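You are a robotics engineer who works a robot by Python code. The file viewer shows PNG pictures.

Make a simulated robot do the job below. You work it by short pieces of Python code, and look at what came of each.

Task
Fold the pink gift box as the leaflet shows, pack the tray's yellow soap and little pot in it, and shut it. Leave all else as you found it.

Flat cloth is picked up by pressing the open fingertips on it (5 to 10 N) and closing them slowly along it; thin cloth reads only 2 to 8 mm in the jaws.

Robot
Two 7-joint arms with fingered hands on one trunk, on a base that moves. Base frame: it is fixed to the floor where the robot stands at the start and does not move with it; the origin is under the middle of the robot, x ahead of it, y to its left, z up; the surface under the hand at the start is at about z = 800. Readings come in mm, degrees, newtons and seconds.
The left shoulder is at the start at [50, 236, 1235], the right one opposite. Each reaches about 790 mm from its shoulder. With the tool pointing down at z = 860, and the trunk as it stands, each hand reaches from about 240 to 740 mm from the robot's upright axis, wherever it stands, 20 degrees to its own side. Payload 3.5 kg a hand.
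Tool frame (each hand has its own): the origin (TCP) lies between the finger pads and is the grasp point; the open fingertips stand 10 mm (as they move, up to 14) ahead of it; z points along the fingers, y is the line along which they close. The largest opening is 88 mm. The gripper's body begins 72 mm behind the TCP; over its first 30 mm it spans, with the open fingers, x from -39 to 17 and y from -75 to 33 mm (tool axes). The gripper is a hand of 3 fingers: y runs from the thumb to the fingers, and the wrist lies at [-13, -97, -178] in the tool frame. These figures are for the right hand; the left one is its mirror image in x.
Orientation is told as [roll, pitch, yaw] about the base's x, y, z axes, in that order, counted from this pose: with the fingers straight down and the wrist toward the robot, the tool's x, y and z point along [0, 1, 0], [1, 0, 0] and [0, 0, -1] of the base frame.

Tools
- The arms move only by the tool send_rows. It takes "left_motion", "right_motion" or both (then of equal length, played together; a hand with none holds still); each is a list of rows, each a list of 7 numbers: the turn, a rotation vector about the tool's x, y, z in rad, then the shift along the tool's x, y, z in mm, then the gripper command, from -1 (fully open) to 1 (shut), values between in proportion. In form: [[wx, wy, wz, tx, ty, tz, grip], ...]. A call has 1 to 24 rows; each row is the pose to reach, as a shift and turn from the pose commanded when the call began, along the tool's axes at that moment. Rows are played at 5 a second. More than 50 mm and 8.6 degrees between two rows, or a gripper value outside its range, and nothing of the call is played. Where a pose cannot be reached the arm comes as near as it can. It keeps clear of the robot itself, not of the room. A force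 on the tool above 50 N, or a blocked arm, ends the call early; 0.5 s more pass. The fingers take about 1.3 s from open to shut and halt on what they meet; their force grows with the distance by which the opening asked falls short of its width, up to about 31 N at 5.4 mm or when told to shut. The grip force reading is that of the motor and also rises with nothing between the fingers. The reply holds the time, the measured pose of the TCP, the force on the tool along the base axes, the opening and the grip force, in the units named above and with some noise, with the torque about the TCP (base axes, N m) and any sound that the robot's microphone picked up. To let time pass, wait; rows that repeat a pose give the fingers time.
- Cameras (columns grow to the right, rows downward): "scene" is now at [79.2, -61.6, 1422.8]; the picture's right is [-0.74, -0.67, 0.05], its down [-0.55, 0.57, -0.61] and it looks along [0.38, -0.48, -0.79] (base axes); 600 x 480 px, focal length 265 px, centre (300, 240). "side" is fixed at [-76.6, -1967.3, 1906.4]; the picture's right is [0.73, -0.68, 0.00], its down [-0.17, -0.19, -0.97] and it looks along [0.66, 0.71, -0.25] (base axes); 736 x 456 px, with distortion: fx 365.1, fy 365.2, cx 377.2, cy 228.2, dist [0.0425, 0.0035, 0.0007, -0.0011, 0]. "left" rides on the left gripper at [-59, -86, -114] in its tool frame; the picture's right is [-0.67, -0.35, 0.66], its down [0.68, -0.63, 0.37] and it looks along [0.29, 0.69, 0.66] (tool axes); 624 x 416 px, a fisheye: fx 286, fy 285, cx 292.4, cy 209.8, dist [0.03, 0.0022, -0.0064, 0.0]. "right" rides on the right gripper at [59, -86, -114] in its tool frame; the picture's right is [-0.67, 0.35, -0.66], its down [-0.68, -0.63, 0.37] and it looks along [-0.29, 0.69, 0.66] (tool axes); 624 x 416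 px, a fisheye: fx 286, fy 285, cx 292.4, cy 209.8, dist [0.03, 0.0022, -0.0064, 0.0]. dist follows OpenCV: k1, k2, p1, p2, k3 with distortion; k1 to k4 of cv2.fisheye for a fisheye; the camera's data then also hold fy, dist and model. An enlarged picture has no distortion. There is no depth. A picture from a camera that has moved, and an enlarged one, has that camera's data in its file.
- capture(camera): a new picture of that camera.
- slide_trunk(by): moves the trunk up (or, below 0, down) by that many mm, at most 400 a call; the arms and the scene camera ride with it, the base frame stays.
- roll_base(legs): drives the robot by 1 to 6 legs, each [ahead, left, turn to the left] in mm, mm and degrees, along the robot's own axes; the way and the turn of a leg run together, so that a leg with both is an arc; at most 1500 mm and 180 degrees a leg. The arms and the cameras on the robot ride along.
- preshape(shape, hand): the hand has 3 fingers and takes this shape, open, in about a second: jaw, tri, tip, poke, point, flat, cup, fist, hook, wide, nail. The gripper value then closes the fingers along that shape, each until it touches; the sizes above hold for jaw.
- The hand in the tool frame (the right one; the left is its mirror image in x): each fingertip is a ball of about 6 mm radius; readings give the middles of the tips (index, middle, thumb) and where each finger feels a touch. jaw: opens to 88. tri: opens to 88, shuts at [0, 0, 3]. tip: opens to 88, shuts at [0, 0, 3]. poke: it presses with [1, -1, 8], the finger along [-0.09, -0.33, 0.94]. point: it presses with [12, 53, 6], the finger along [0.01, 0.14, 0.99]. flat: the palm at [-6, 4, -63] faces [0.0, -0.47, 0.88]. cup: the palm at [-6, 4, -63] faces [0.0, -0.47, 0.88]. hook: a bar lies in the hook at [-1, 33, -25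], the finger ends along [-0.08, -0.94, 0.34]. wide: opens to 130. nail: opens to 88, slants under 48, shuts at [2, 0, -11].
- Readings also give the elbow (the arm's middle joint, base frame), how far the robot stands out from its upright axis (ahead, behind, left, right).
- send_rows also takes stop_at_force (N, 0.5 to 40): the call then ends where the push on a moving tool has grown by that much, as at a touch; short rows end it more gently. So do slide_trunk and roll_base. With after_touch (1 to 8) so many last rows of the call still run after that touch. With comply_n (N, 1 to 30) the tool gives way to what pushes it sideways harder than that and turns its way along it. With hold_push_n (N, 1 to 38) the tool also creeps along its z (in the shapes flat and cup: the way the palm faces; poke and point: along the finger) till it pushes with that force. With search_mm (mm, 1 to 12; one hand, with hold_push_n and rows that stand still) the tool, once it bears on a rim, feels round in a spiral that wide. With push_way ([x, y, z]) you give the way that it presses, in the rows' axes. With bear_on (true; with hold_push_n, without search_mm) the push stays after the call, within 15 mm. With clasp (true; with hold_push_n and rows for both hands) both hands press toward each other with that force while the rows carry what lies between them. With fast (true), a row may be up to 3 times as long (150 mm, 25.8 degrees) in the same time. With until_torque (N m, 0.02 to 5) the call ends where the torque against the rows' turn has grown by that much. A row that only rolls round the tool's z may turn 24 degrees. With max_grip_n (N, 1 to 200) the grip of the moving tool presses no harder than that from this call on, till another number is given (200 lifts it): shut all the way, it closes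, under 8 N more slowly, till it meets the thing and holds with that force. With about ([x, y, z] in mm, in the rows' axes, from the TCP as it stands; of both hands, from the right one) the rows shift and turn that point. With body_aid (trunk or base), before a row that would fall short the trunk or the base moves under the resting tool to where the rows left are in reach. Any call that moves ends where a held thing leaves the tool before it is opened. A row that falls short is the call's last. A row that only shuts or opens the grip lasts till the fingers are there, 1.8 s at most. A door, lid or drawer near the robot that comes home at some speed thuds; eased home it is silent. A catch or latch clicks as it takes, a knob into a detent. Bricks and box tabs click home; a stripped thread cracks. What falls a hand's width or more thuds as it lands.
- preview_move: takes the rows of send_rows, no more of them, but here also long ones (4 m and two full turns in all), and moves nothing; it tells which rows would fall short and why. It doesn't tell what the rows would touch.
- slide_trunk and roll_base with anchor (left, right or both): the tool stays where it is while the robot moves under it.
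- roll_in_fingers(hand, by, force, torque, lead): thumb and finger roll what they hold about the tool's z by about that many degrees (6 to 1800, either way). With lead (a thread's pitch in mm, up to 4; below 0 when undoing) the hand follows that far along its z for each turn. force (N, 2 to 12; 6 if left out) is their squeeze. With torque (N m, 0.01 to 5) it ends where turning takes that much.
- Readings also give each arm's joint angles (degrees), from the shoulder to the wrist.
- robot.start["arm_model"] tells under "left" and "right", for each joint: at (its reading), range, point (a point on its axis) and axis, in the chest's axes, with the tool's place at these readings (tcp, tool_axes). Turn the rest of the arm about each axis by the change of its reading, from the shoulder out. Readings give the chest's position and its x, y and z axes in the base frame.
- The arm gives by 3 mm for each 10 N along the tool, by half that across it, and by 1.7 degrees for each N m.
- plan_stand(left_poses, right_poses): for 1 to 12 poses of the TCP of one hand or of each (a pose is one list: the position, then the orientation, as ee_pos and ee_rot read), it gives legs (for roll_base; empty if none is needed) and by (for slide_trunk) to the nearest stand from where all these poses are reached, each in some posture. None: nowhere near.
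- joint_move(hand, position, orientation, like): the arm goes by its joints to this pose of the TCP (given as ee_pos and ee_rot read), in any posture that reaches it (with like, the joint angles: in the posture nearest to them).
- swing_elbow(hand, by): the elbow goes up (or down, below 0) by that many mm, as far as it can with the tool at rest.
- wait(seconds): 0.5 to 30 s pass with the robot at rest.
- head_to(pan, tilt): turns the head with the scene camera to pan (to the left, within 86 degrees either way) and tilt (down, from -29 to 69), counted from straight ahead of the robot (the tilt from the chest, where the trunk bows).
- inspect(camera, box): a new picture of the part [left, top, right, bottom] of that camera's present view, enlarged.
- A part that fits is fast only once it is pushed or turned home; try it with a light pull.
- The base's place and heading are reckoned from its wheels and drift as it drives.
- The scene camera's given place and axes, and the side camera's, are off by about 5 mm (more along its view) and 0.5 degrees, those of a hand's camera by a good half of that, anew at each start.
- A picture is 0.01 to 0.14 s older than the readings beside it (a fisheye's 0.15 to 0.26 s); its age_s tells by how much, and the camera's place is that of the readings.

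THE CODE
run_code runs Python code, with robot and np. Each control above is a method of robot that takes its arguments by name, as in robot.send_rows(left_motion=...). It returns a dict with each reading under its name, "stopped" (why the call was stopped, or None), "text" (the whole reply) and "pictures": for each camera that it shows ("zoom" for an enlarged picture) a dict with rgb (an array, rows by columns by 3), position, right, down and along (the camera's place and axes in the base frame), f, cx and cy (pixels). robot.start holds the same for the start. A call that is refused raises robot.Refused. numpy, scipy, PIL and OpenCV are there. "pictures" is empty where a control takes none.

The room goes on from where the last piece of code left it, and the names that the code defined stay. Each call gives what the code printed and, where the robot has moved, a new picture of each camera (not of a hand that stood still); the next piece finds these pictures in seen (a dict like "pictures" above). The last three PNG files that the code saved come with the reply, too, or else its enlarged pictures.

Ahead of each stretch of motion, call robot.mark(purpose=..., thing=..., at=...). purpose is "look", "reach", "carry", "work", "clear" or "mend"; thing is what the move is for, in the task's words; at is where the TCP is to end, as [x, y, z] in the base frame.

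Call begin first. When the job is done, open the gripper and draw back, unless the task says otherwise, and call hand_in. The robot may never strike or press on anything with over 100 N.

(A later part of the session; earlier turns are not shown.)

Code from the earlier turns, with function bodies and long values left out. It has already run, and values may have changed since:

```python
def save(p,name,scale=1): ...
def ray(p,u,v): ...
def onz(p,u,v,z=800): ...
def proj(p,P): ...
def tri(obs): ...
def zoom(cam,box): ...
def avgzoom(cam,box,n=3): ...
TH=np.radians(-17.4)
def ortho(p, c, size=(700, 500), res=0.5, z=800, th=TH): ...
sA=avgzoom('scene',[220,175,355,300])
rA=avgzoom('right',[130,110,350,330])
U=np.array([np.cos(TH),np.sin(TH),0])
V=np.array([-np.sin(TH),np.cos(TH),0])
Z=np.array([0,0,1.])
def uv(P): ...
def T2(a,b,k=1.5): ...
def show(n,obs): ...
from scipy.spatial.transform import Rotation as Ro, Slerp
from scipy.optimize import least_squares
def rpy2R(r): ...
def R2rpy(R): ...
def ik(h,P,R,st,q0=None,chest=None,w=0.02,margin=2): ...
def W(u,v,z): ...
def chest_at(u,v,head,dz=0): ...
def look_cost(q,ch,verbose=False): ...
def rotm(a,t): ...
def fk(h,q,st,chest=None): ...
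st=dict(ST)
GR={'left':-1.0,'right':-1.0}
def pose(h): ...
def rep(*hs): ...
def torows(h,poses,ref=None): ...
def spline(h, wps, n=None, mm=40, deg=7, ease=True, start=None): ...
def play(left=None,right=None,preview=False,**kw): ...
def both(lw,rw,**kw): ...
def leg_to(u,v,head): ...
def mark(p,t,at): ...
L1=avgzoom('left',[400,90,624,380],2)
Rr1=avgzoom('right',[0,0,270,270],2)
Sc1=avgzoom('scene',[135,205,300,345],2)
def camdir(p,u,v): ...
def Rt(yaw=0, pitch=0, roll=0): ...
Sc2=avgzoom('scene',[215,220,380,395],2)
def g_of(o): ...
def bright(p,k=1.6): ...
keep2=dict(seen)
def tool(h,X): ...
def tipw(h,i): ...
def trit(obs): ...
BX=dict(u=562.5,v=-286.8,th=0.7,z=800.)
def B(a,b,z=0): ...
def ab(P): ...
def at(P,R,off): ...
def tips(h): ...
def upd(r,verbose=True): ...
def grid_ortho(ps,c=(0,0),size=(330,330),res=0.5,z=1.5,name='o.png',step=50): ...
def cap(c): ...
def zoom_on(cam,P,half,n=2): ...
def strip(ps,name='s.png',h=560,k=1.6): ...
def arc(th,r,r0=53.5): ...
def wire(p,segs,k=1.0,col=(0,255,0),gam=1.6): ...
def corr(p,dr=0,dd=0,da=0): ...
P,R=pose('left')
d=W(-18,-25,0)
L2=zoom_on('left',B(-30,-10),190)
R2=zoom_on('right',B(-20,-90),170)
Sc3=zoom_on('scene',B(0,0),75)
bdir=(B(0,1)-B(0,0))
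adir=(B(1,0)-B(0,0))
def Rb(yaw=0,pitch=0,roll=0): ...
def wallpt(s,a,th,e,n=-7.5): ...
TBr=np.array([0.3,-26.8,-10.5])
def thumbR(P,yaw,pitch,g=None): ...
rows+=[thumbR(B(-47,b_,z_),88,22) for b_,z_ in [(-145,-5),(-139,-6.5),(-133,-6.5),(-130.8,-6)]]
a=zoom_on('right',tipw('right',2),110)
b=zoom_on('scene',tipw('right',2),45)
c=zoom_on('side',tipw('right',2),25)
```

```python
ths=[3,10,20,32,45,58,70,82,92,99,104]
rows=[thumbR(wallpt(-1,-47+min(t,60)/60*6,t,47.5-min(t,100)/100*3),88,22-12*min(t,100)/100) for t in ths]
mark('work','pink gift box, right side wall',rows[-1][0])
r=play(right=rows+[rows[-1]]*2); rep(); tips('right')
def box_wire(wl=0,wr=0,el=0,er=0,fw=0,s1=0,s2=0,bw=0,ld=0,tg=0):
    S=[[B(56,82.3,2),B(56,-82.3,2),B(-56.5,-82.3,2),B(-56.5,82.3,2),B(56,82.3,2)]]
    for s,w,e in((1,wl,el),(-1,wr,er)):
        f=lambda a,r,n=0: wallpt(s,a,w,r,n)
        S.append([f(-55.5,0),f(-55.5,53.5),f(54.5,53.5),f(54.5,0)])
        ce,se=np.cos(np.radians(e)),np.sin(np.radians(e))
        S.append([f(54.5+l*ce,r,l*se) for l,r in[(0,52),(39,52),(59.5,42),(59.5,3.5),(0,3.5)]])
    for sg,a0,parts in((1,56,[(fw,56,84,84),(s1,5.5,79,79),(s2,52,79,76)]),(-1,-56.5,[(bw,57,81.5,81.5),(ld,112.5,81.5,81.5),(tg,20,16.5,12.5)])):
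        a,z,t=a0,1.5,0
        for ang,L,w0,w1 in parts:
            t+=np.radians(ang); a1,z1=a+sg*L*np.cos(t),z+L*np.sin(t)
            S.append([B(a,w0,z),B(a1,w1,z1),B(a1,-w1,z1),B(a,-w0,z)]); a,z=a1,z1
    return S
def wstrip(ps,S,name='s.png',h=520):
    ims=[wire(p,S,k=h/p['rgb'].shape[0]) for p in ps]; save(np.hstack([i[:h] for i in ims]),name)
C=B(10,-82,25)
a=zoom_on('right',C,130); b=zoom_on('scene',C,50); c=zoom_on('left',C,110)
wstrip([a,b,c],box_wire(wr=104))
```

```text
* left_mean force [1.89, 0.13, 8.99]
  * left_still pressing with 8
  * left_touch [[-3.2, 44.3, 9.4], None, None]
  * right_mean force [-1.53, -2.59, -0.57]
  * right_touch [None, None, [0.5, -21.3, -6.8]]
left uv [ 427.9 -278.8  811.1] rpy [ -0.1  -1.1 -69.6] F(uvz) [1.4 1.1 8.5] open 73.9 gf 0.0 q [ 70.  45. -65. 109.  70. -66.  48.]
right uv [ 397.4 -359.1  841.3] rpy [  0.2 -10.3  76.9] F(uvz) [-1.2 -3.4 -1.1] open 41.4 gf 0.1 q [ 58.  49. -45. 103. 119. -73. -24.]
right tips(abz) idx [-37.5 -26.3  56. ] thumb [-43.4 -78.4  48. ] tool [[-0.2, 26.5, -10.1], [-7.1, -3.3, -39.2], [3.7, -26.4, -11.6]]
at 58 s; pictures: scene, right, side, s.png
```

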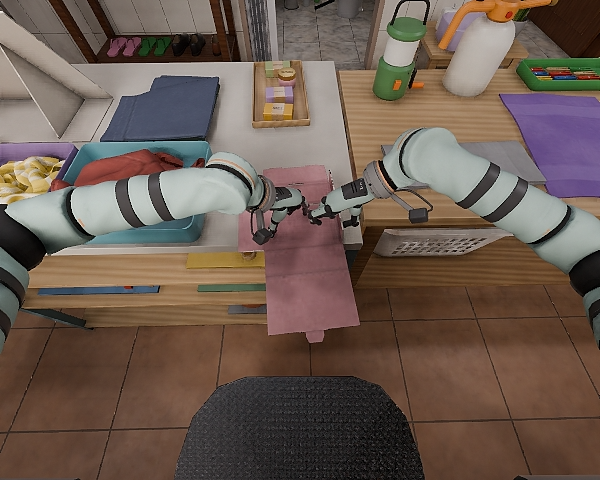

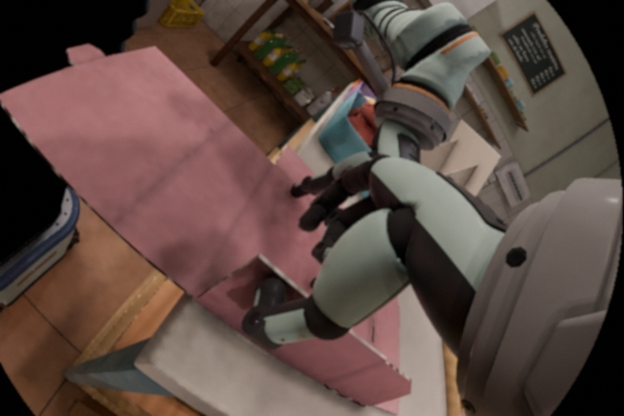

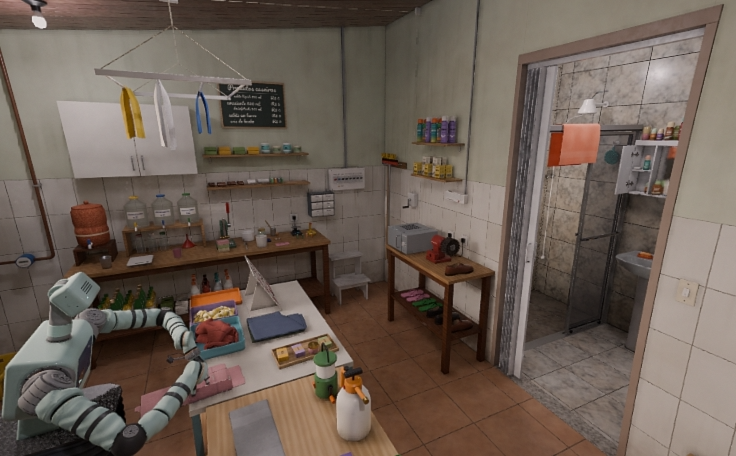

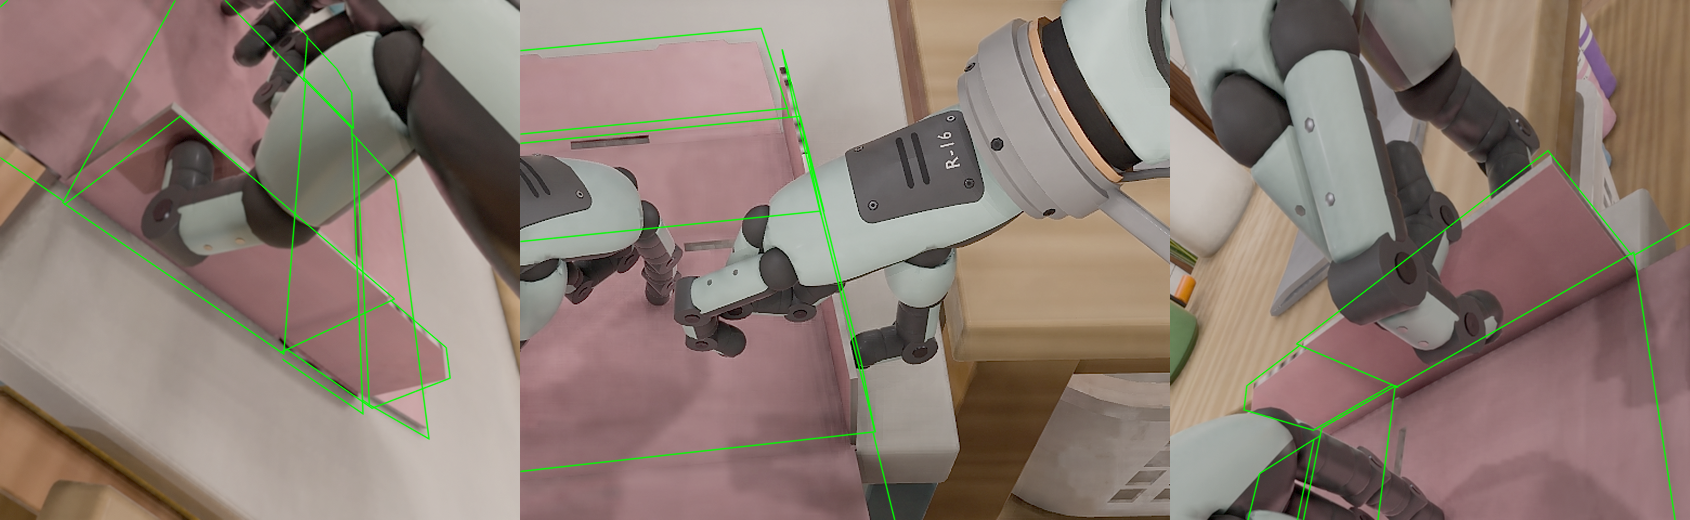

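```python
rows=[thumbR(wallpt(-1,-41,t,44.5),88,10) for t in (97,87,77,69,66)]
r=play(right=rows); rep(); tips('right')
a=zoom_on('right',C,150); b=zoom_on('scene',C,50); c=zoom_on('left',C,110)
wstrip([a,b,c],box_wire(wr=80))
```

```text
* left_still pressing with 8
  * left_touch [[-2.9, 44.6, 8.1], None, [-0.8, -51.7, 7.2]]
  * right_touch [None, None, [3.7, -20.2, -13.5]]
left uv [ 428.5 -277.8  811. ] rpy [ -0.1  -0.9 -69.8] F(uvz) [-0.6  0.2  6.7] open 75.2 gf 0.1 q [ 70.  45. -65. 109.  71. -66.  47.]
right uv [ 397.1 -387.3  834.3] rpy [-0.2 -9.8 77. ] F(uvz) [0.1 0.4 0.3] open 41.3 gf 0.0 q [ 56.  52. -44. 103. 121. -74. -28.]
right tips(abz) idx [-41.  -54.1  48.8] thumb [ -48.  -107.1   42.4] tool [[-0.2, 26.5, -10.1], [-7.1, -3.3, -39.2], [4.8, -27.0, -12.9]]
at 62 s; pictures: scene, right, side, s.png
```

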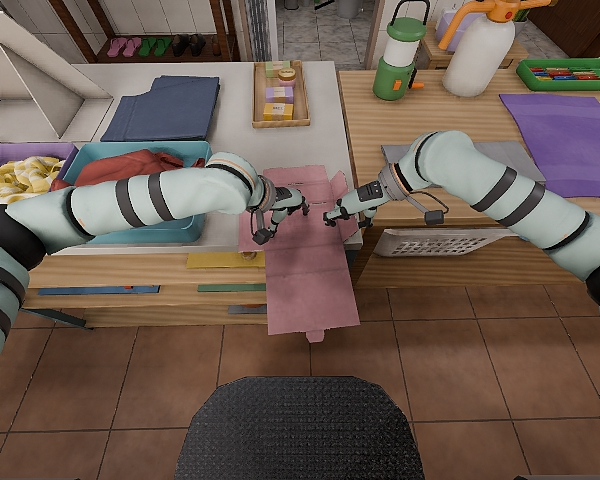

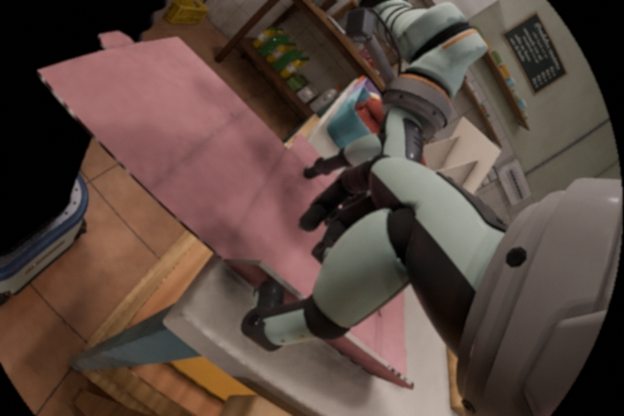

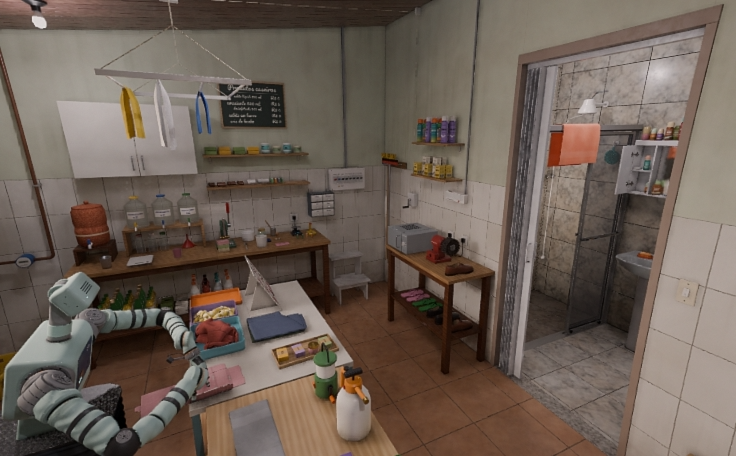

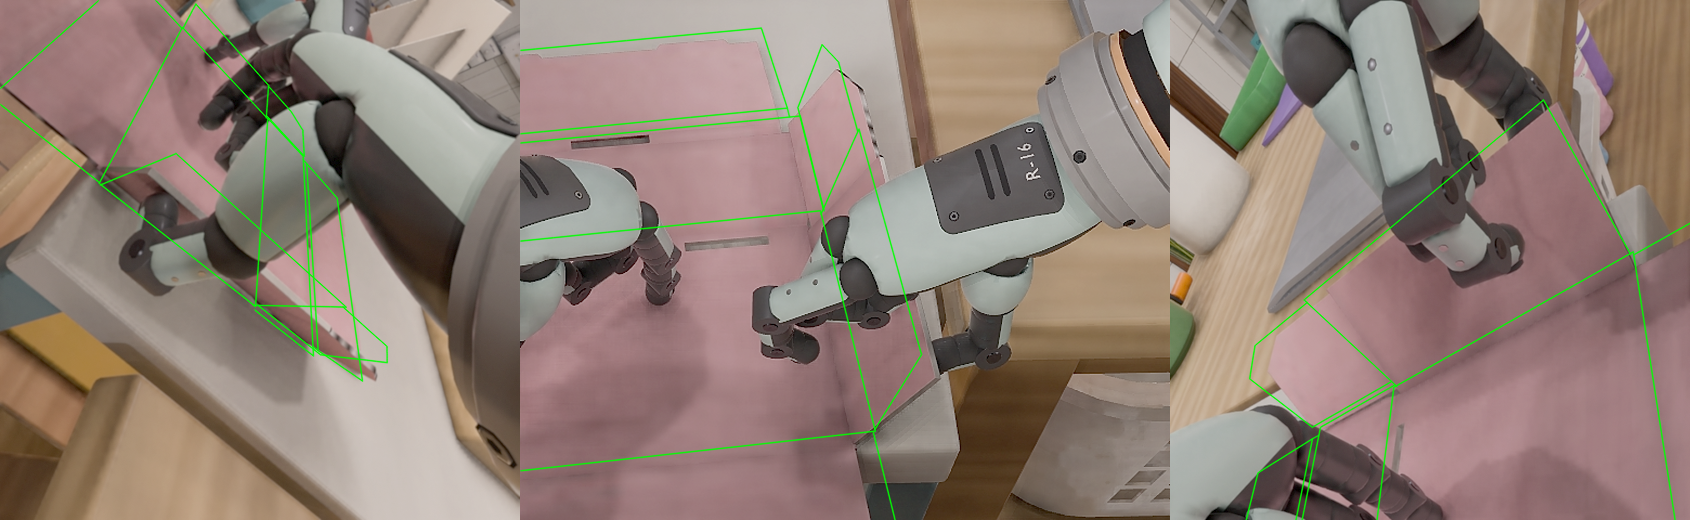

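```python
from scipy.ndimage import map_coordinates, gaussian_filter
def pinkness(p):
    im=p['rgb'].astype(float)+3; R_,G_,B_=im[...,0],im[...,1],im[...,2]
    return gaussian_filter(((R_+B_)/2-G_),0.7)   # magenta-ness, grows with brightness too
def camcorr(p,x):
    q=dict(p); A=np.stack([p['right'],p['down'],p['along']],1).astype(float)
    u_,_,vt=np.linalg.svd(A); A=u_@vt
    q['position']=np.array(p['position'],float)+A@x[:3]; A2=A@Ro.from_rotvec(np.radians(x[3:6])).as_matrix()
    q['right'],q['down'],q['along']=A2.T; return q
D0=dict(hb=81.5,lid=-226,wr=-55.5,hw=135.8,ef=114,eo=134.8,hf=84,hi0=79,hi1=76,ie=169.5,s0=48,s1=52.5,sb0=27,sb1=63.5,t0=112,t1=117,tb=18,te=-246,tab=173)
DK=list(D0)
def segs(d):
    S=[]
    for s in(1,-1):
        S+=[((-215,s*d['hb']),(-65,s*d['hb']),(0,s)),((d['lid'],s*32),(d['lid'],s*76),(-1,0)),((d['wr'],s*90),(d['wr'],s*130),(-1,0)),((-50,s*d['hw']),(50,s*d['hw']),(0,s)),
            ((60,s*d['eo']),(88,s*d['eo']),(0,s)),((d['ef'],s*90),(d['ef'],s*120),(1,0)),((122,s*d['hi0']),(165,s*d['hi1']),(0,s)),((d['ie'],0),(d['ie'],s*22),(1,0)),((d['tab'],s*34),(d['tab'],s*56),(1,0)),
            ((d['s0'],s*31),(d['s0'],s*60),(1,0)),((d['s1'],s*31),(d['s1'],s*60),(-1,0)),((d['t0'],0),(d['t0'],s*15),(1,0)),((d['t1'],0),(d['t1'],s*15),(-1,0)),((d['te'],0),(d['te'],s*10),(-1,0)),
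            ((49.8,s*d['sb0']),(50.7,s*d['sb0']),(0,s)),((49.8,s*d['sb1']),(50.7,s*d['sb1']),(0,-s)),((114,s*d['tb']),(115,s*d['tb']),(0,-s))]
    P=[];N=[]
    for k,(p0,p1,n_) in enumerate(S):
        L=np.hypot(segL[k%17],0); m=max(2,int(L/8))
        for t in np.linspace(0,1,m): P.append(np.array(p0)*(1-t)+np.array(p1)*t); N.append(n_)
    return np.array(P),np.array(N,float)
segL=[150,44,40,100,28,30,43,22,22,29,29,15,15,10,1,1,1]
def place(P,ps,z=802):
    t=np.radians(ps[2]); u_=ps[0]+P[:,0]*np.cos(t)-P[:,1]*np.sin(t); v_=ps[1]+P[:,0]*np.sin(t)+P[:,1]*np.cos(t)
    return u_[:,None]*U+v_[:,None]*V+Z*z
def find_edges(p,pk,ps,d,rng):
    P,N=segs(d); s=np.arange(-rng-1.5,rng+1.51,0.1); out=[]
    for i in range(len(P)):
        q=proj(p,place(P[i]+s[:,None]*N[i],ps)); h,w=pk.shape
        if q.min()<2 or q[:,0].max()>w-3 or q[:,1].max()>h-3: continue
        v_=map_coordinates(pk,[q[:,1],q[:,0]],order=1); gr=-(v_[8:]-v_[:-8]); j=np.argmax(gr[11:-11])+11; 
        hi,lo=v_[j+4-12],v_[j+4+12]
        if hi>14 and lo<0.45*hi and gr[j]>4: out.append((i,q[j+4]))
    return out
sets={'A':([('scene',sA),('right',rA)],[562,-283.5,0.6]),'B':([('left',L1),('right',Rr1),('scene',Sc1)],[562,-285,0.6]),
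      'C':([('scene',Sc2),('left',keep2['left']),('right',keep2['right']),('scene',keep2['scene'])],[562,-287,0.7]),'D':([('left',L2),('right',R2),('scene',Sc3)],[430,-304.5,6.5])}
pics=[(k,c_,p,pinkness(p)) for k,(l,_) in sets.items() for c_,p in l]
cams=['scene','left','right']; SK=list(sets)
tipobs=[]
a=zoom_on('right',tipw('right',0),40,2); b=zoom_on('left',tipw('left',0),40,2); c=zoom_on('left',tipw('left',2),40,2)
for p,P in((a,tipw('right',0)),(b,tipw('left',0)),(c,tipw('left',2))): print(proj(p,P)*560/p['rgb'].shape[0],6*p['f']/np.linalg.norm(p['position']-P)*560/p['rgb'].shape[0])
tipz=[(a,tipw('right',0)),(b,tipw('left',0)),(c,tipw('left',2))]
strip([a,b,c],k=2.2)
```

```text
[281.7 282.3] 71.6077933448596
[281.8 284.4] 64.28771693587561
[258.9 255. ] 65.78467808011527
at 65 s; pictures: s.png
```

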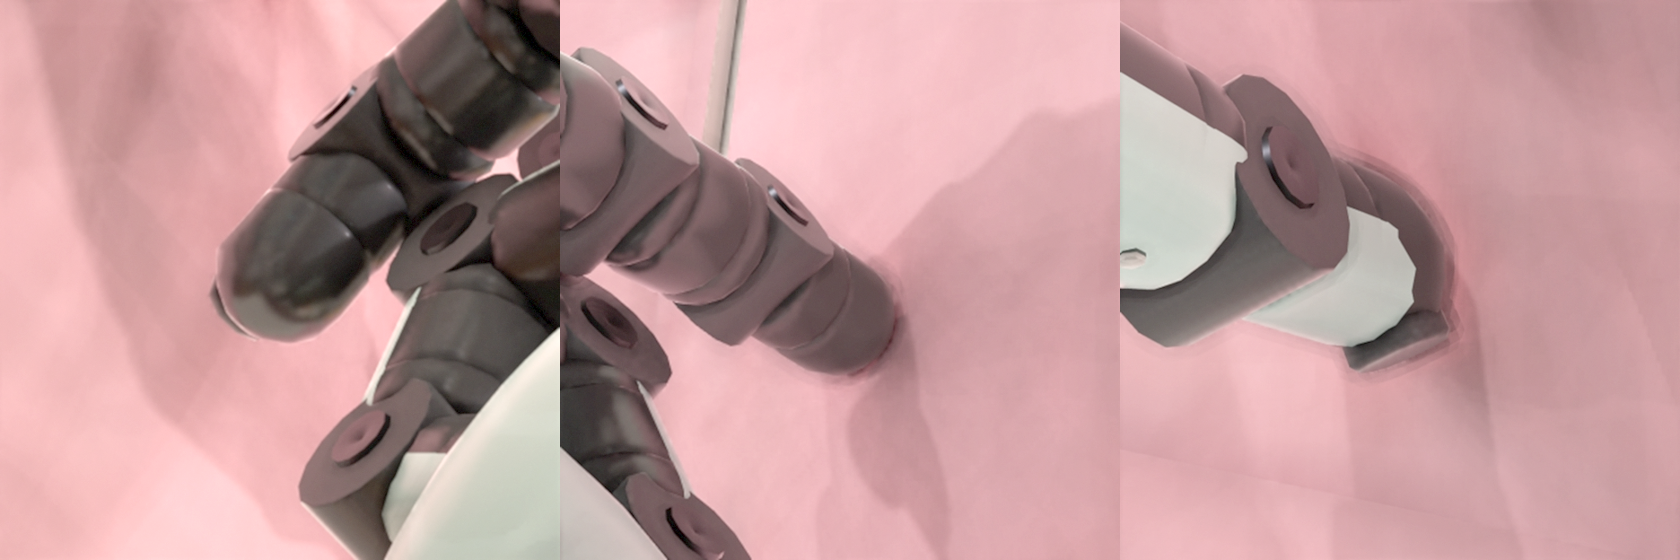

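```python
k560=560/624
tipobs=[('right',tipz[0][0],tipz[0][1],np.array([286,272])/k560,0.5),('left',tipz[1][0],tipz[1][1],np.array([271,312])/k560,1.0),('left',tipz[2][0],tipz[2][1],np.array([266,258])/k560,1.2)]
nP=len(pics)
x0=np.r_[np.zeros(18),np.concatenate([sets[k][1] for k in SK]),[D0[k] for k in DK],np.zeros(6*nP),0]
def unpack(x):
    return {c_:x[6*i:6*i+6] for i,c_ in enumerate(cams)},{k:x[18+3*i:21+3*i] for i,k in enumerate(SK)},dict(zip(DK,x[30:30+len(DK)])),x[30+len(DK):-1].reshape(-1,6),x[-1]
def resid(x,obs):
    cc,pp,d,nz,dz=unpack(x); P,N=segs(d); r=[]
    for j,((k,c_,p,_),o) in enumerate(zip(pics,obs)):
        if not o: continue
        q=camcorr(p,cc[c_]+nz[j]); idx=np.array([i for i,_ in o]); px=np.array([t for _,t in o])
        T=np.stack([-N[idx,1],N[idx,0]],1)
        X=place(P[idx],pp[k],802+dz); a0=proj(q,X); a1=proj(q,place(P[idx]+T,pp[k],802+dz)); t=a1-a0; t/=np.linalg.norm(t,axis=1)[:,None]
        e=(px-a0)[:,0]*t[:,1]-(px-a0)[:,1]*t[:,0]
        sc=np.linalg.norm(X-q['position'],axis=1)/p['f']
        r.append(e*sc/np.hypot(0.3,0.5*sc))
    for c_,p,P_,px,s in tipobs:
        q=camcorr(p,cc[c_]); r.append((proj(q,P_)-px)*np.linalg.norm(P_-q['position'])/p['f']/s)
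    r+=[cc['scene']/np.array([4,4,7,.4,.4,.4]),cc['left']/np.array([2,2,3,.25,.25,.25]),cc['right']/np.array([2,2,3,.25,.25,.25]),(nz/np.array([.4,.4,.4,.1,.1,.1])).ravel(),(x[30:30+len(DK)]-x0[30:30+len(DK)])/3,[dz/0.7]]
    return np.concatenate(r)
x=x0.copy()
for rng in (6,3,1.5):
    cc,pp,d,nz,dz=unpack(x)
    obs=[find_edges(camcorr(p,cc[c_]+nz[j]),pk,pp[k],d,rng) for j,(k,c_,p,pk) in enumerate(pics)]
    s=least_squares(resid,x,args=(obs,),loss='soft_l1',f_scale=1.5,max_nfev=15); x=s.x
    print([len(o) for o in obs],np.median(np.abs(s.fun)))
CC,pp,DIM,nz,dz=unpack(x)
np.set_printoptions(precision=2); print(CC,pp,dz); print({k:round(float(v),1) for k,v in DIM.items()}); print(nz); np.set_printoptions(precision=1)
```

```text
[105, 63, 2, 44, 114, 109, 35, 25, 0, 22, 38, 62] 0.2831291728366803
[121, 62, 3, 44, 140, 119, 40, 27, 0, 23, 36, 76] 0.25224455702623605
[125, 64, 2, 45, 143, 119, 41, 28, 0, 23, 36, 78] 0.2432502468414932
{'scene': array([-0.19, -4.41, -6.04, -0.17,  0.22,  0.24]), 'left': array([ 1.89, -0.9 , -0.79,  0.02, -0.12,  0.32]), 'right': array([-0.52,  0.38,  0.06, -0.28,  0.23,  0.19])} {'A': array([ 559.68, -284.74,    0.4 ]), 'B': array([ 559.57, -284.3 ,    0.34]), 'C': array([ 560.61, -287.75,    0.29]), 'D': array([ 429.69, -303.93,    6.37])} 0.4933679620643555
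{'hb': 81.7, 'lid': -222.9, 'wr': -54.6, 'hw': 134.7, 'ef': 113.7, 'eo': 132.7, 'hf': 84.0, 'hi0': 78.5, 'hi1': 76.1, 'ie': 167.9, 's0': 48.2, 's1': 52.7, 'sb0': 26.5, 'sb1': 63.3, 't0': 110.8, 't1': 115.5, 'tb': 18.0, 'te': -242.9, 'tab': 171.0}
[[ 0.09 -0.04  0.15  0.03  0.03 -0.01]
 [-0.12 -0.09 -0.04 -0.04 -0.04  0.02]
 [-0.03  0.04  0.02 -0.   -0.01  0.02]
 [-0.08  0.06  0.16  0.    0.05 -0.03]
 [ 0.04 -0.02 -0.05 -0.    0.02  0.01]
 [-0.13  0.08 -0.74 -0.09 -0.04  0.01]
 [ 0.15  0.02  0.27 -0.02 -0.03 -0.03]
 [ 0.39  0.14 -0.   -0.05  0.1   0.06]
 [-0.    0.   -0.   -0.    0.    0.  ]
 [ 0.2   0.05 -0.35 -0.01  0.06  0.04]
 [ 0.11  0.12 -0.14  0.01 -0.02 -0.01]
 [-0.01 -0.05  0.43  0.04  0.   -0.  ]]
at 65 s; pictures: none, as the robot has not moved
```

```python
def samp(p,P,ps):
    q=proj(p,place(P,ps,802.5)); return map_coordinates(p['rgb'].astype(float).sum(-1),[q[:,1],q[:,0]],order=1)
for nm,p,ps in(('rA',camcorr(rA,CC['right']+nz[1]),pp['A']),('Rr1',camcorr(Rr1,CC['right']+nz[3]),pp['B']),('Sc2',camcorr(Sc2,CC['scene']+nz[5]),pp['C']),('Sc1',camcorr(Sc1,CC['scene']+nz[4]),pp['B'])):
    out=[]
    for ax,c0,rg_ in[(0,-113,(-40,60)),(0,-56,(-20,70)),(0,56,(-20,20)),(0,54,(92,125)),(0,111,(25,70)),(0,116,(25,70)),(1,82,(-40,40)),(1,-82,(-50,0))]:
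        s=np.arange(c0-(2.4 if c0>100 else 5),c0+(2.4 if c0>100 else 5),0.2); t=np.linspace(*rg_,60)
        prof=[samp(p,np.stack([np.full_like(t,x_),t] if ax==0 else [t,np.full_like(t,x_)],1),ps).mean() for x_ in s]
        out.append(round(float(s[np.argmin(gaussian_filter(np.array(prof),2))]),1))
    print(nm,out)
_zoom_on=zoom_on
def zoom_on(cam,P,half,n=2):
    p=_zoom_on(cam,P,half,n); return camcorr(p,CC[cam]) if cam in CC else p
BX.update(u=429.7,v=-303.9,th=6.37,z=800.5)
p=camcorr(Sc2,CC['scene']+nz[5]); o=ortho(p,W(pp['C'][0],pp['C'][1],0)[:2]+0,(500,300),0.3,802.5,TH+np.radians(pp['C'][2])); save(bright(dict(rgb=o)),'a.png')
```

```text
rA [-113.8, -57.0, 56.0, 53.0, 109.4, 116.0, 81.4, -78.8]
Rr1 [-113.2, -56.6, 57.0, 52.8, 110.2, 113.6, 82.2, -80.6]
Sc2 [-113.4, -56.8, 56.2, 53.0, 109.2, 115.8, 81.4, -81.0]
Sc1 [-113.6, -57.0, 56.2, 52.8, 109.4, 116.0, 81.4, -81.0]
at 65 s; pictures: a.png
```

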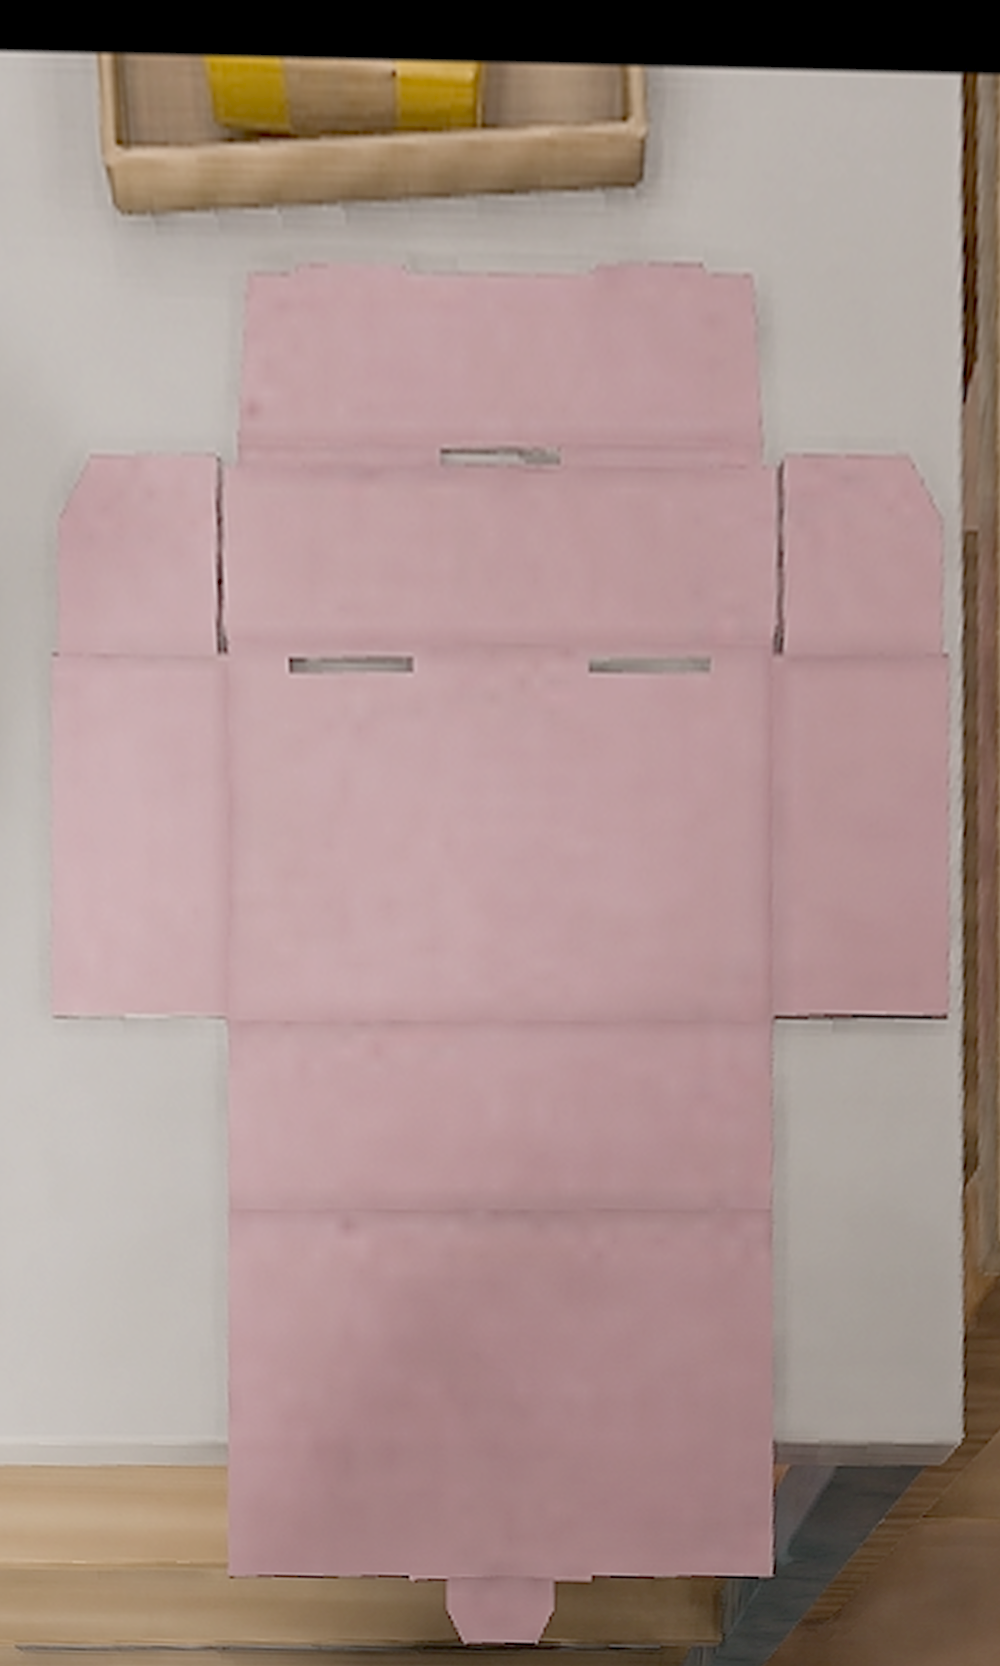

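```python
HB=81.3
def wallpt(s,a,th,e,n=-7.0):
    t=np.radians(th); return B(a,s*(HB+e*np.cos(t)-n*np.sin(t)),1.0+e*np.sin(t)+n*np.cos(t))
def earpt(s,w,e,l,r,n=0):
    ce,se=np.cos(np.radians(e)),np.sin(np.radians(e)); return wallpt(s,53+l*ce-n*se,w,r,l*se+n*ce)
def chain(sg,angs,k,e,n,b):
    a,z=(56.3 if sg>0 else -56.8),1.0; Ls=[53.6,6.0] if sg>0 else [56.6,110.8]; t=0
    for i in range(k+1):
        t+=np.radians(angs[i])
        if i<k: a+=sg*Ls[i]*np.cos(t); z+=Ls[i]*np.sin(t)
    return B(a+sg*(e*np.cos(t)-n*np.sin(t)),b,z+e*np.sin(t)+n*np.cos(t))
ANG=dict(wl=0,wr=66,el=0,er=0,fw=0,s1=0,s2=0,bw=0,ld=0,tg=0)
def box_wire(n=1.0,**kw):
    A=dict(ANG,**kw); S=[[B(56.3,HB,2),B(56.3,-HB,2),B(-56.8,-HB,2),B(-56.8,HB,2),B(56.3,HB,2)]]
    for s,w,e in((1,A['wl'],A['el']),(-1,A['wr'],A['er'])):
        S.append([wallpt(s,a,w,r,n) for a,r in[(-54.6,0),(-54.6,53.4),(53,53.4),(53,0)]])
        S.append([earpt(s,w,e,l,r,n) for l,r in[(0,51.4),(42,51.4),(60.7,41.5),(60.7,3.5),(0,3.5)]])
        S.append([B(a,s*b,2) for a,b in[(48.2,26.5),(48.2,63.3),(52.7,63.3),(52.7,26.5),(48.2,26.5)]])
    F=[A['fw'],A['s1'],A['s2']]; K=[A['bw'],A['ld'],A['tg']]
    S.append([chain(1,F,0,e,n,b) for e,b in[(0,82.3),(53.6,82.3),(53.6,-82.3),(0,-82.3)]])
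    S.append([chain(1,F,1,e,n,b) for e,b in[(0.9,18),(5.6,18),(5.6,-18),(0.9,-18),(0.9,18)]])
    hh=[(0,78.5),(52,76),(52,62),(55.1,60.5),(55.1,29),(52,27.5)]
    S.append([chain(1,F,2,e,n,b) for e,b in hh+[(e,-b) for e,b in hh[::-1]]+hh[:1]])
    S.append([chain(-1,K,0,e,n,b) for e,b in[(0,81.7),(56.6,81.7),(56.6,-81.7),(0,-81.7)]])
    S.append([chain(-1,K,1,e,n,b) for e,b in[(0,81.7),(109.5,81.7),(109.5,-81.7),(0,-81.7)]])
    S.append([chain(-1,K,2,e,n,b) for e,b in[(0,16),(9,16),(18.7,11),(18.7,-11),(9,-16),(0,-16)]])
    return S
def fit_flat(ps_,keep=lambda P:np.ones(len(P),bool),rngs=(6,3,1.5)):
    x=np.array([BX['u'],BX['v'],BX['th']]); P,N=segs(DIM); kp=keep(P); pks=[pinkness(p) for p in ps_]
    for rng in rngs:
        ob=[[(i,t) for i,t in find_edges(p,pk,x,DIM,rng) if kp[i]] for p,pk in zip(ps_,pks)]
        def f(x):
            r=[]
            for p,o in zip(ps_,ob):
                if not o: continue
                idx=np.array([i for i,_ in o]); px=np.array([t for _,t in o]); T=np.stack([-N[idx,1],N[idx,0]],1)
                X=place(P[idx],x,802.5); a0=proj(p,X); t=proj(p,place(P[idx]+T,x,802.5))-a0; t/=np.linalg.norm(t,axis=1)[:,None]
                r.append(((px-a0)[:,0]*t[:,1]-(px-a0)[:,1]*t[:,0])*np.linalg.norm(X-p['position'],axis=1)/p['f'])
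            return np.concatenate(r)
        s=least_squares(f,x,loss='soft_l1',f_scale=0.5); x=s.x
    BX.update(u=float(x[0]),v=float(x[1]),th=float(x[2])); print('fit',x,[len(o) for o in ob],round(float(np.median(np.abs(s.fun))),2))
    global adir,bdir; bdir=(B(0,1)-B(0,0)); adir=(B(1,0)-B(0,0))
Sc3=zoom_on('scene',B(-30,0),95); Sc4=zoom_on('scene',B(70,-20),50)
fit_flat([Sc3,Sc4],lambda P:(P[:,1]>-83)&(P[:,0]>-120))
a=zoom_on('right',C,150); b=zoom_on('scene',C,50); c=zoom_on('left',C,110)
wstrip([a,b,c],box_wire(wr=66))
```

```text
fit [ 427.4 -300.5    4.9] [39, 32] 0.21
at 68 s; pictures: s.png
```

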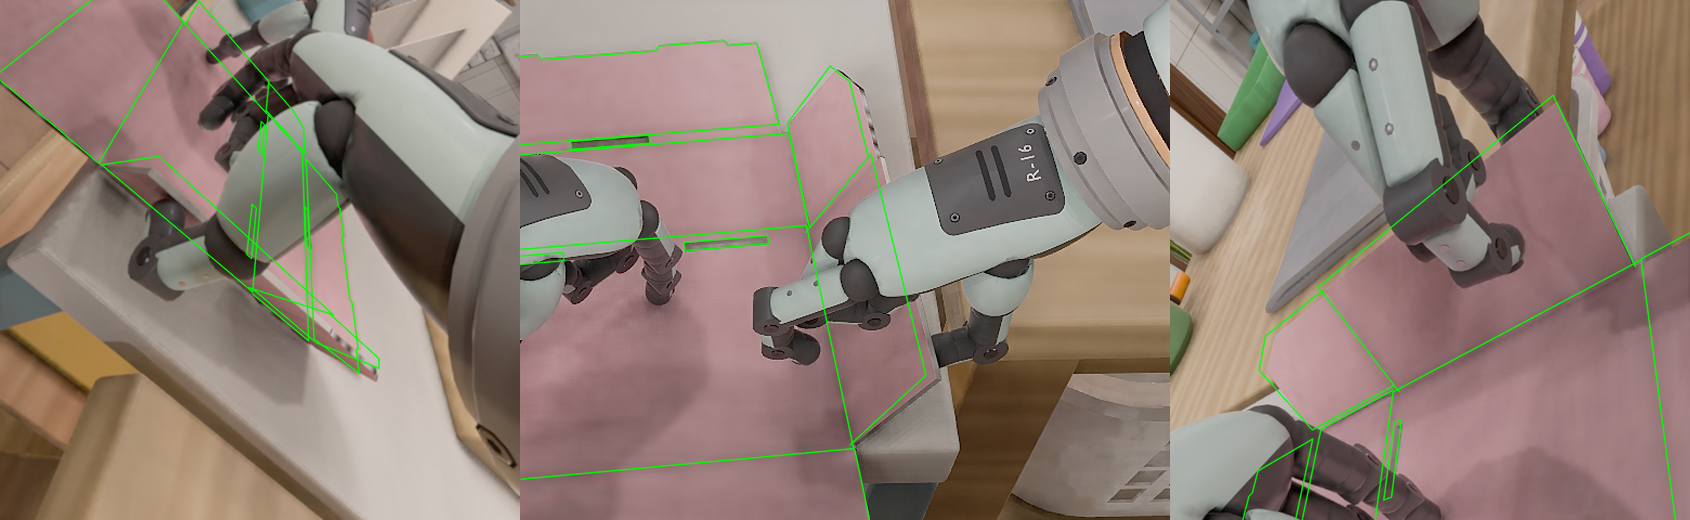

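```python
P,R=pose('left')
play(left=[(P,R,-1)]*2,hold_push_n=14,bear_on=True)
def nn(t): return -7.0-1.8*np.clip((t-80)/35,0,1)
ths=[70,84,98,110,120,127,129]
rows=[thumbR(wallpt(-1,-39,t,44.5,nn(t)),88,12) for t in ths]
mark('work','pink gift box, right side wall',rows[-1][0])
play(right=rows,preview=True)
r=play(right=rows+[rows[-1]]*2); rep(); tips('right')
Sc3=zoom_on('scene',B(-30,0),95); Sc4=zoom_on('scene',B(70,-20),50)
fit_flat([Sc3,Sc4],lambda P:(P[:,1]>-83)&(P[:,0]>-120))
a=zoom_on('right',C,150); b=zoom_on('scene',C,50); c=zoom_on('left',C,110)
wstrip([a,b,c],box_wire(wr=128))
```

```text
* left_mean force [-0.83, 0.71, 11.82]
  * left_still pressing with 14
  * left_touch [[-2.8, 44.7, 8.2], None, [0.2, -49.6, 7.0]]
  * right_mean force [-0.07, -0.41, 0.19]
  * right_touch [None, None, [2.0, -22.2, -14.1]]
every row is in reach
right fingertips at the last pose, as now bent (base frame): [[282.0, -415.0, 852.0], [280.0, -451.0, 874.0], [266.0, -465.0, 842.0]]
  * left_mean force [-0.7, 2.32, 14.26]
  * left_still pressing with 14
  * left_touch [[-3.3, 45.5, 9.5], None, [-0.8, -51.2, 7.3]]
  * right_mean force [0.15, -2.21, 0.66]
  * right_touch [None, None, [0.1, -21.8, -4.2]]
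left uv [ 428.8 -278.   810.8] rpy [  0.1  -1.1 -69.7] F(uvz) [-0.6  2.3 14.9] open 71.5 gf 0.1 q [ 70.  45. -65. 109.  71. -65.  47.]
right uv [ 393.7 -334.5  836.9] rpy [  0.1 -12.3  75.7] F(uvz) [ 1.6 -1.3  1.3] open 41.6 gf 0.0 q [ 58.  46. -46. 103. 115. -70. -23.]
right tips(abz) idx [-35.5  -7.2  51.9] thumb [-40.2 -60.2  42.3] tool [[-0.2, 26.5, -10.1], [-7.1, -3.3, -39.2], [2.9, -27.4, -12.0]]
fit [ 427.7 -300.5    4.9] [38, 24] 0.21
at 74 s; pictures: scene, right, left, side, s.png
```

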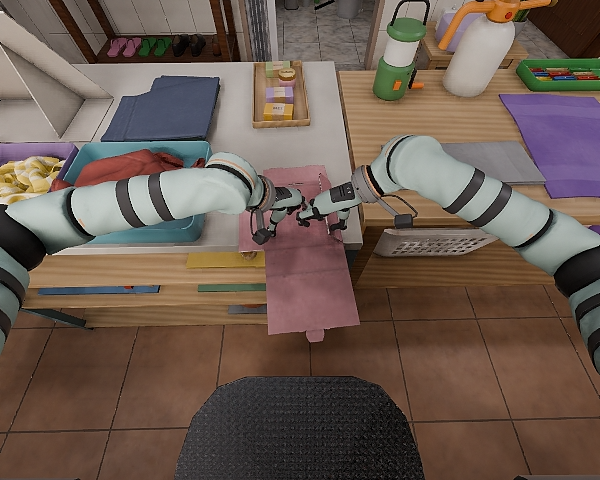

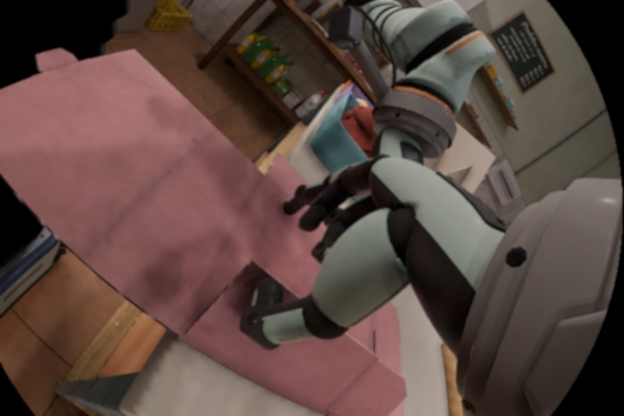

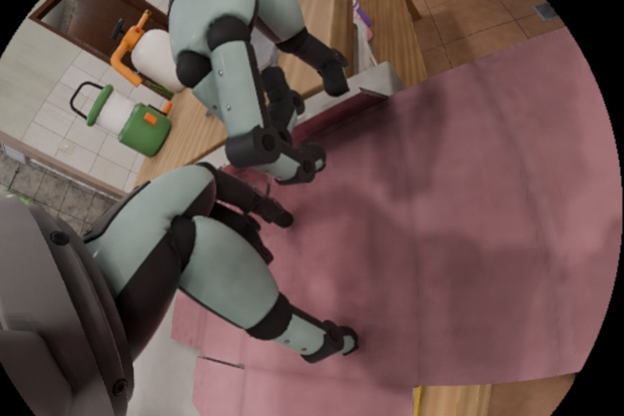

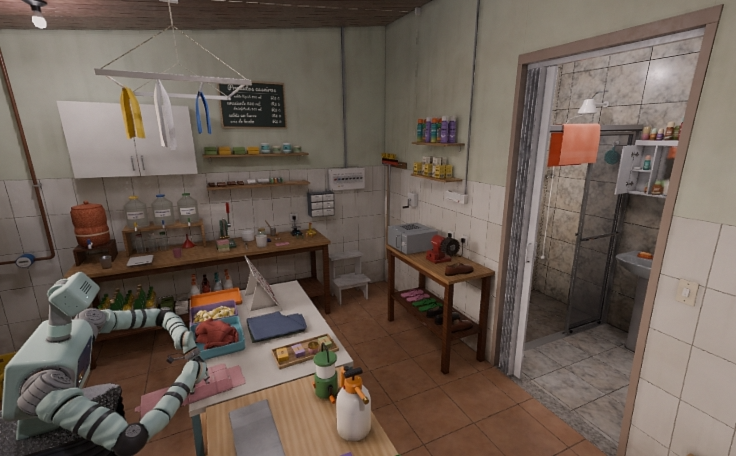

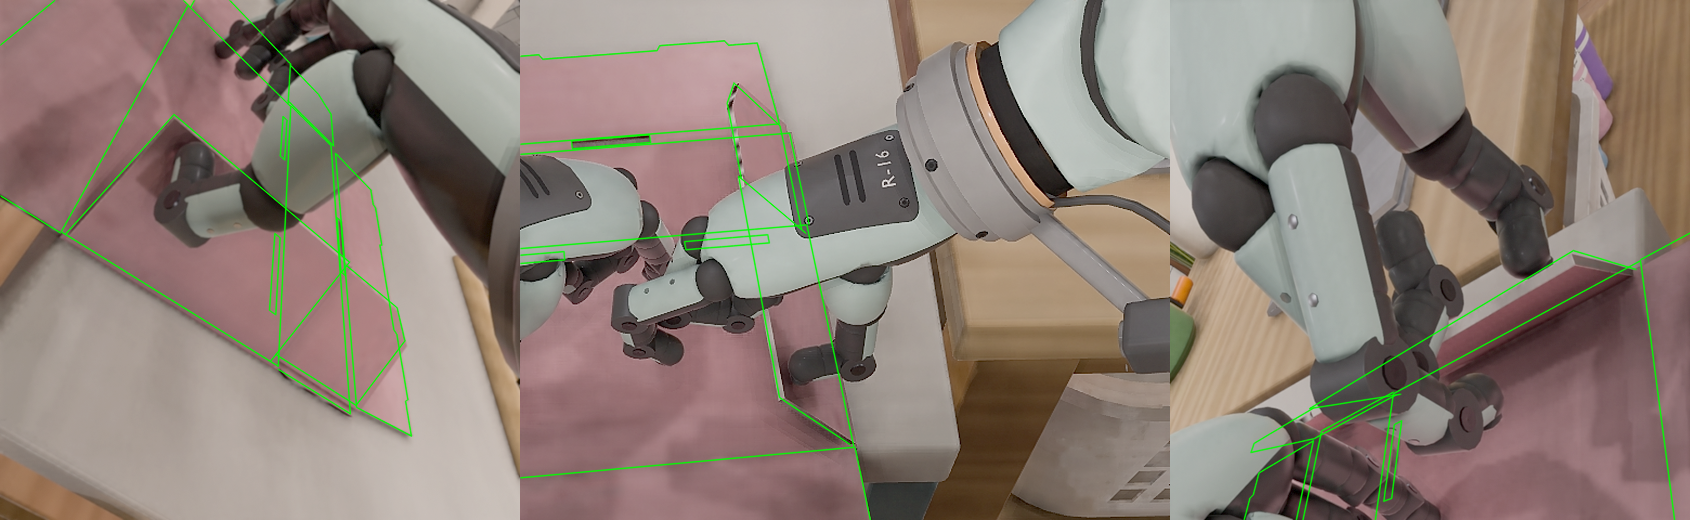

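```python
rows=[thumbR(wallpt(-1,-39,t,e,nn(t)),88,12) for t,e in ((121,44.5),(108,45),(95,46),(84,48),(80,50))]
mark('clear','pink gift box, right side wall',rows[-1][0])
r=play(right=rows); rep(); tips('right')
a=zoom_on('right',C,150); b=zoom_on('scene',C,50); c=zoom_on('left',C,110)
wstrip([a,b,c],box_wire(wr=90))
```

```text
* left_still pressing with 14
  * left_touch [[-2.0, 44.8, 9.5], None, [0.0, -51.3, 7.1]]
left uv [ 429.1 -278.   810.8] rpy [  0.1  -1.1 -69.8] F(uvz) [ 0.5  1.4 13.7] open 71.4 gf 0.0 q [ 70.  45. -65. 109.  70. -65.  47.]
right uv [ 396.3 -373.2  844.9] rpy [  0.2 -11.7  75.5] F(uvz) [-0.  -0.9 -0.3] open 41.1 gf 0.2 q [ 56.  51. -44. 104. 120. -72. -26.]
right tips(abz) idx [-36.4 -45.8  59.7] thumb [-39.7 -98.3  50.3] tool [[-0.2, 26.5, -10.1], [-7.1, -3.3, -39.2], [1.3, -26.9, -11.6]]
at 77 s; pictures: scene, right, side, s.png
```

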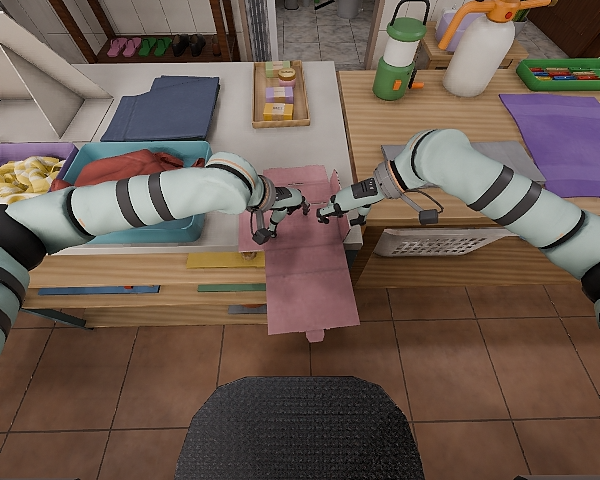

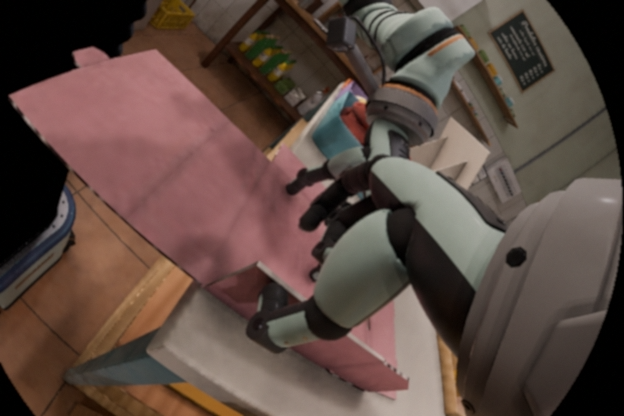

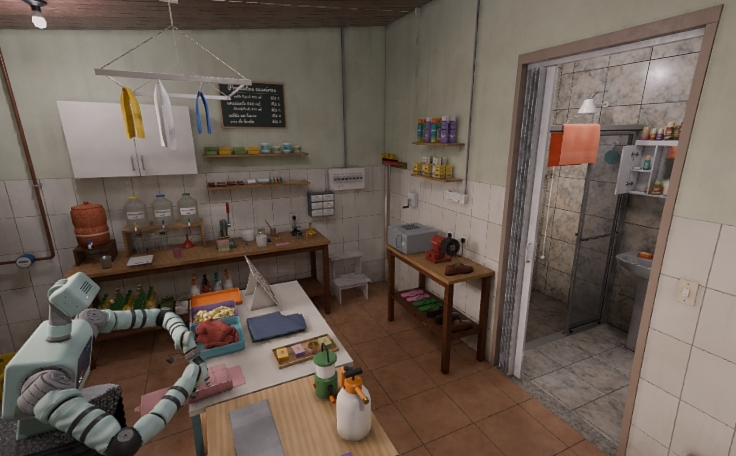

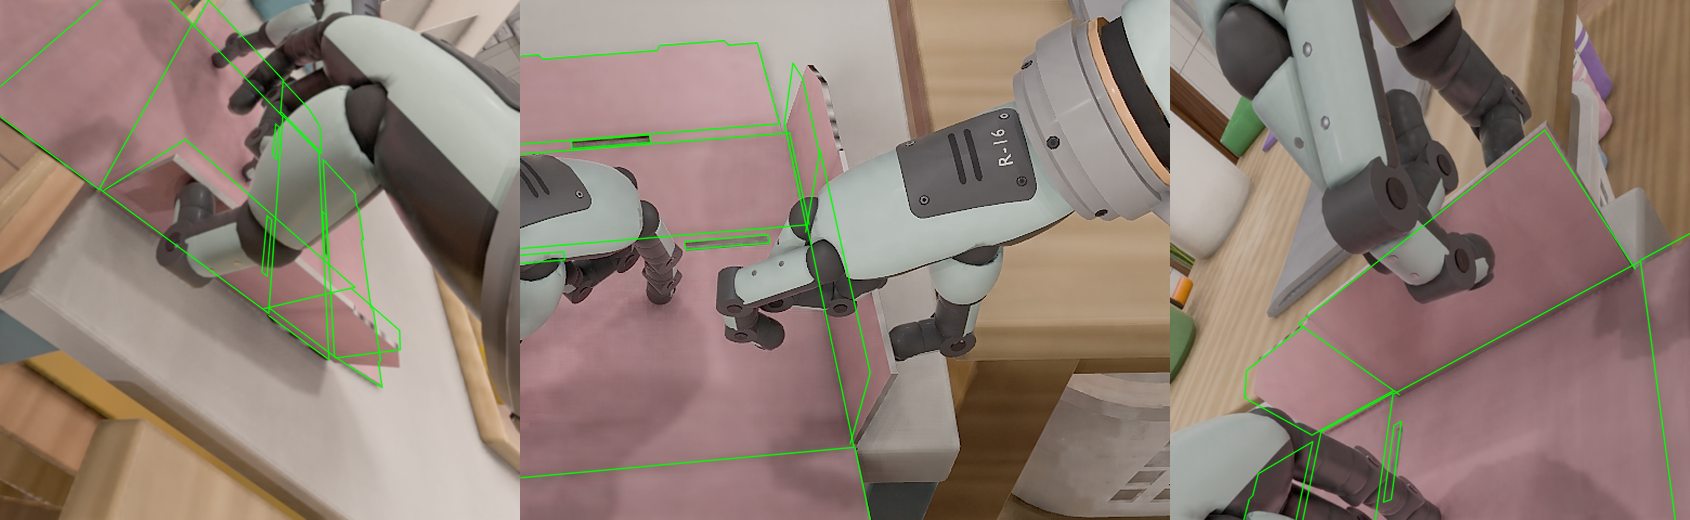

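```python
P=tipw('right',2)
a=zoom_on('right',P,45,3); b=zoom_on('scene',P,18,3); c=zoom_on('side',P,14,2)
strip([a,b],h=600,k=2)
```

```text
at 80 s; pictures: s.png
```

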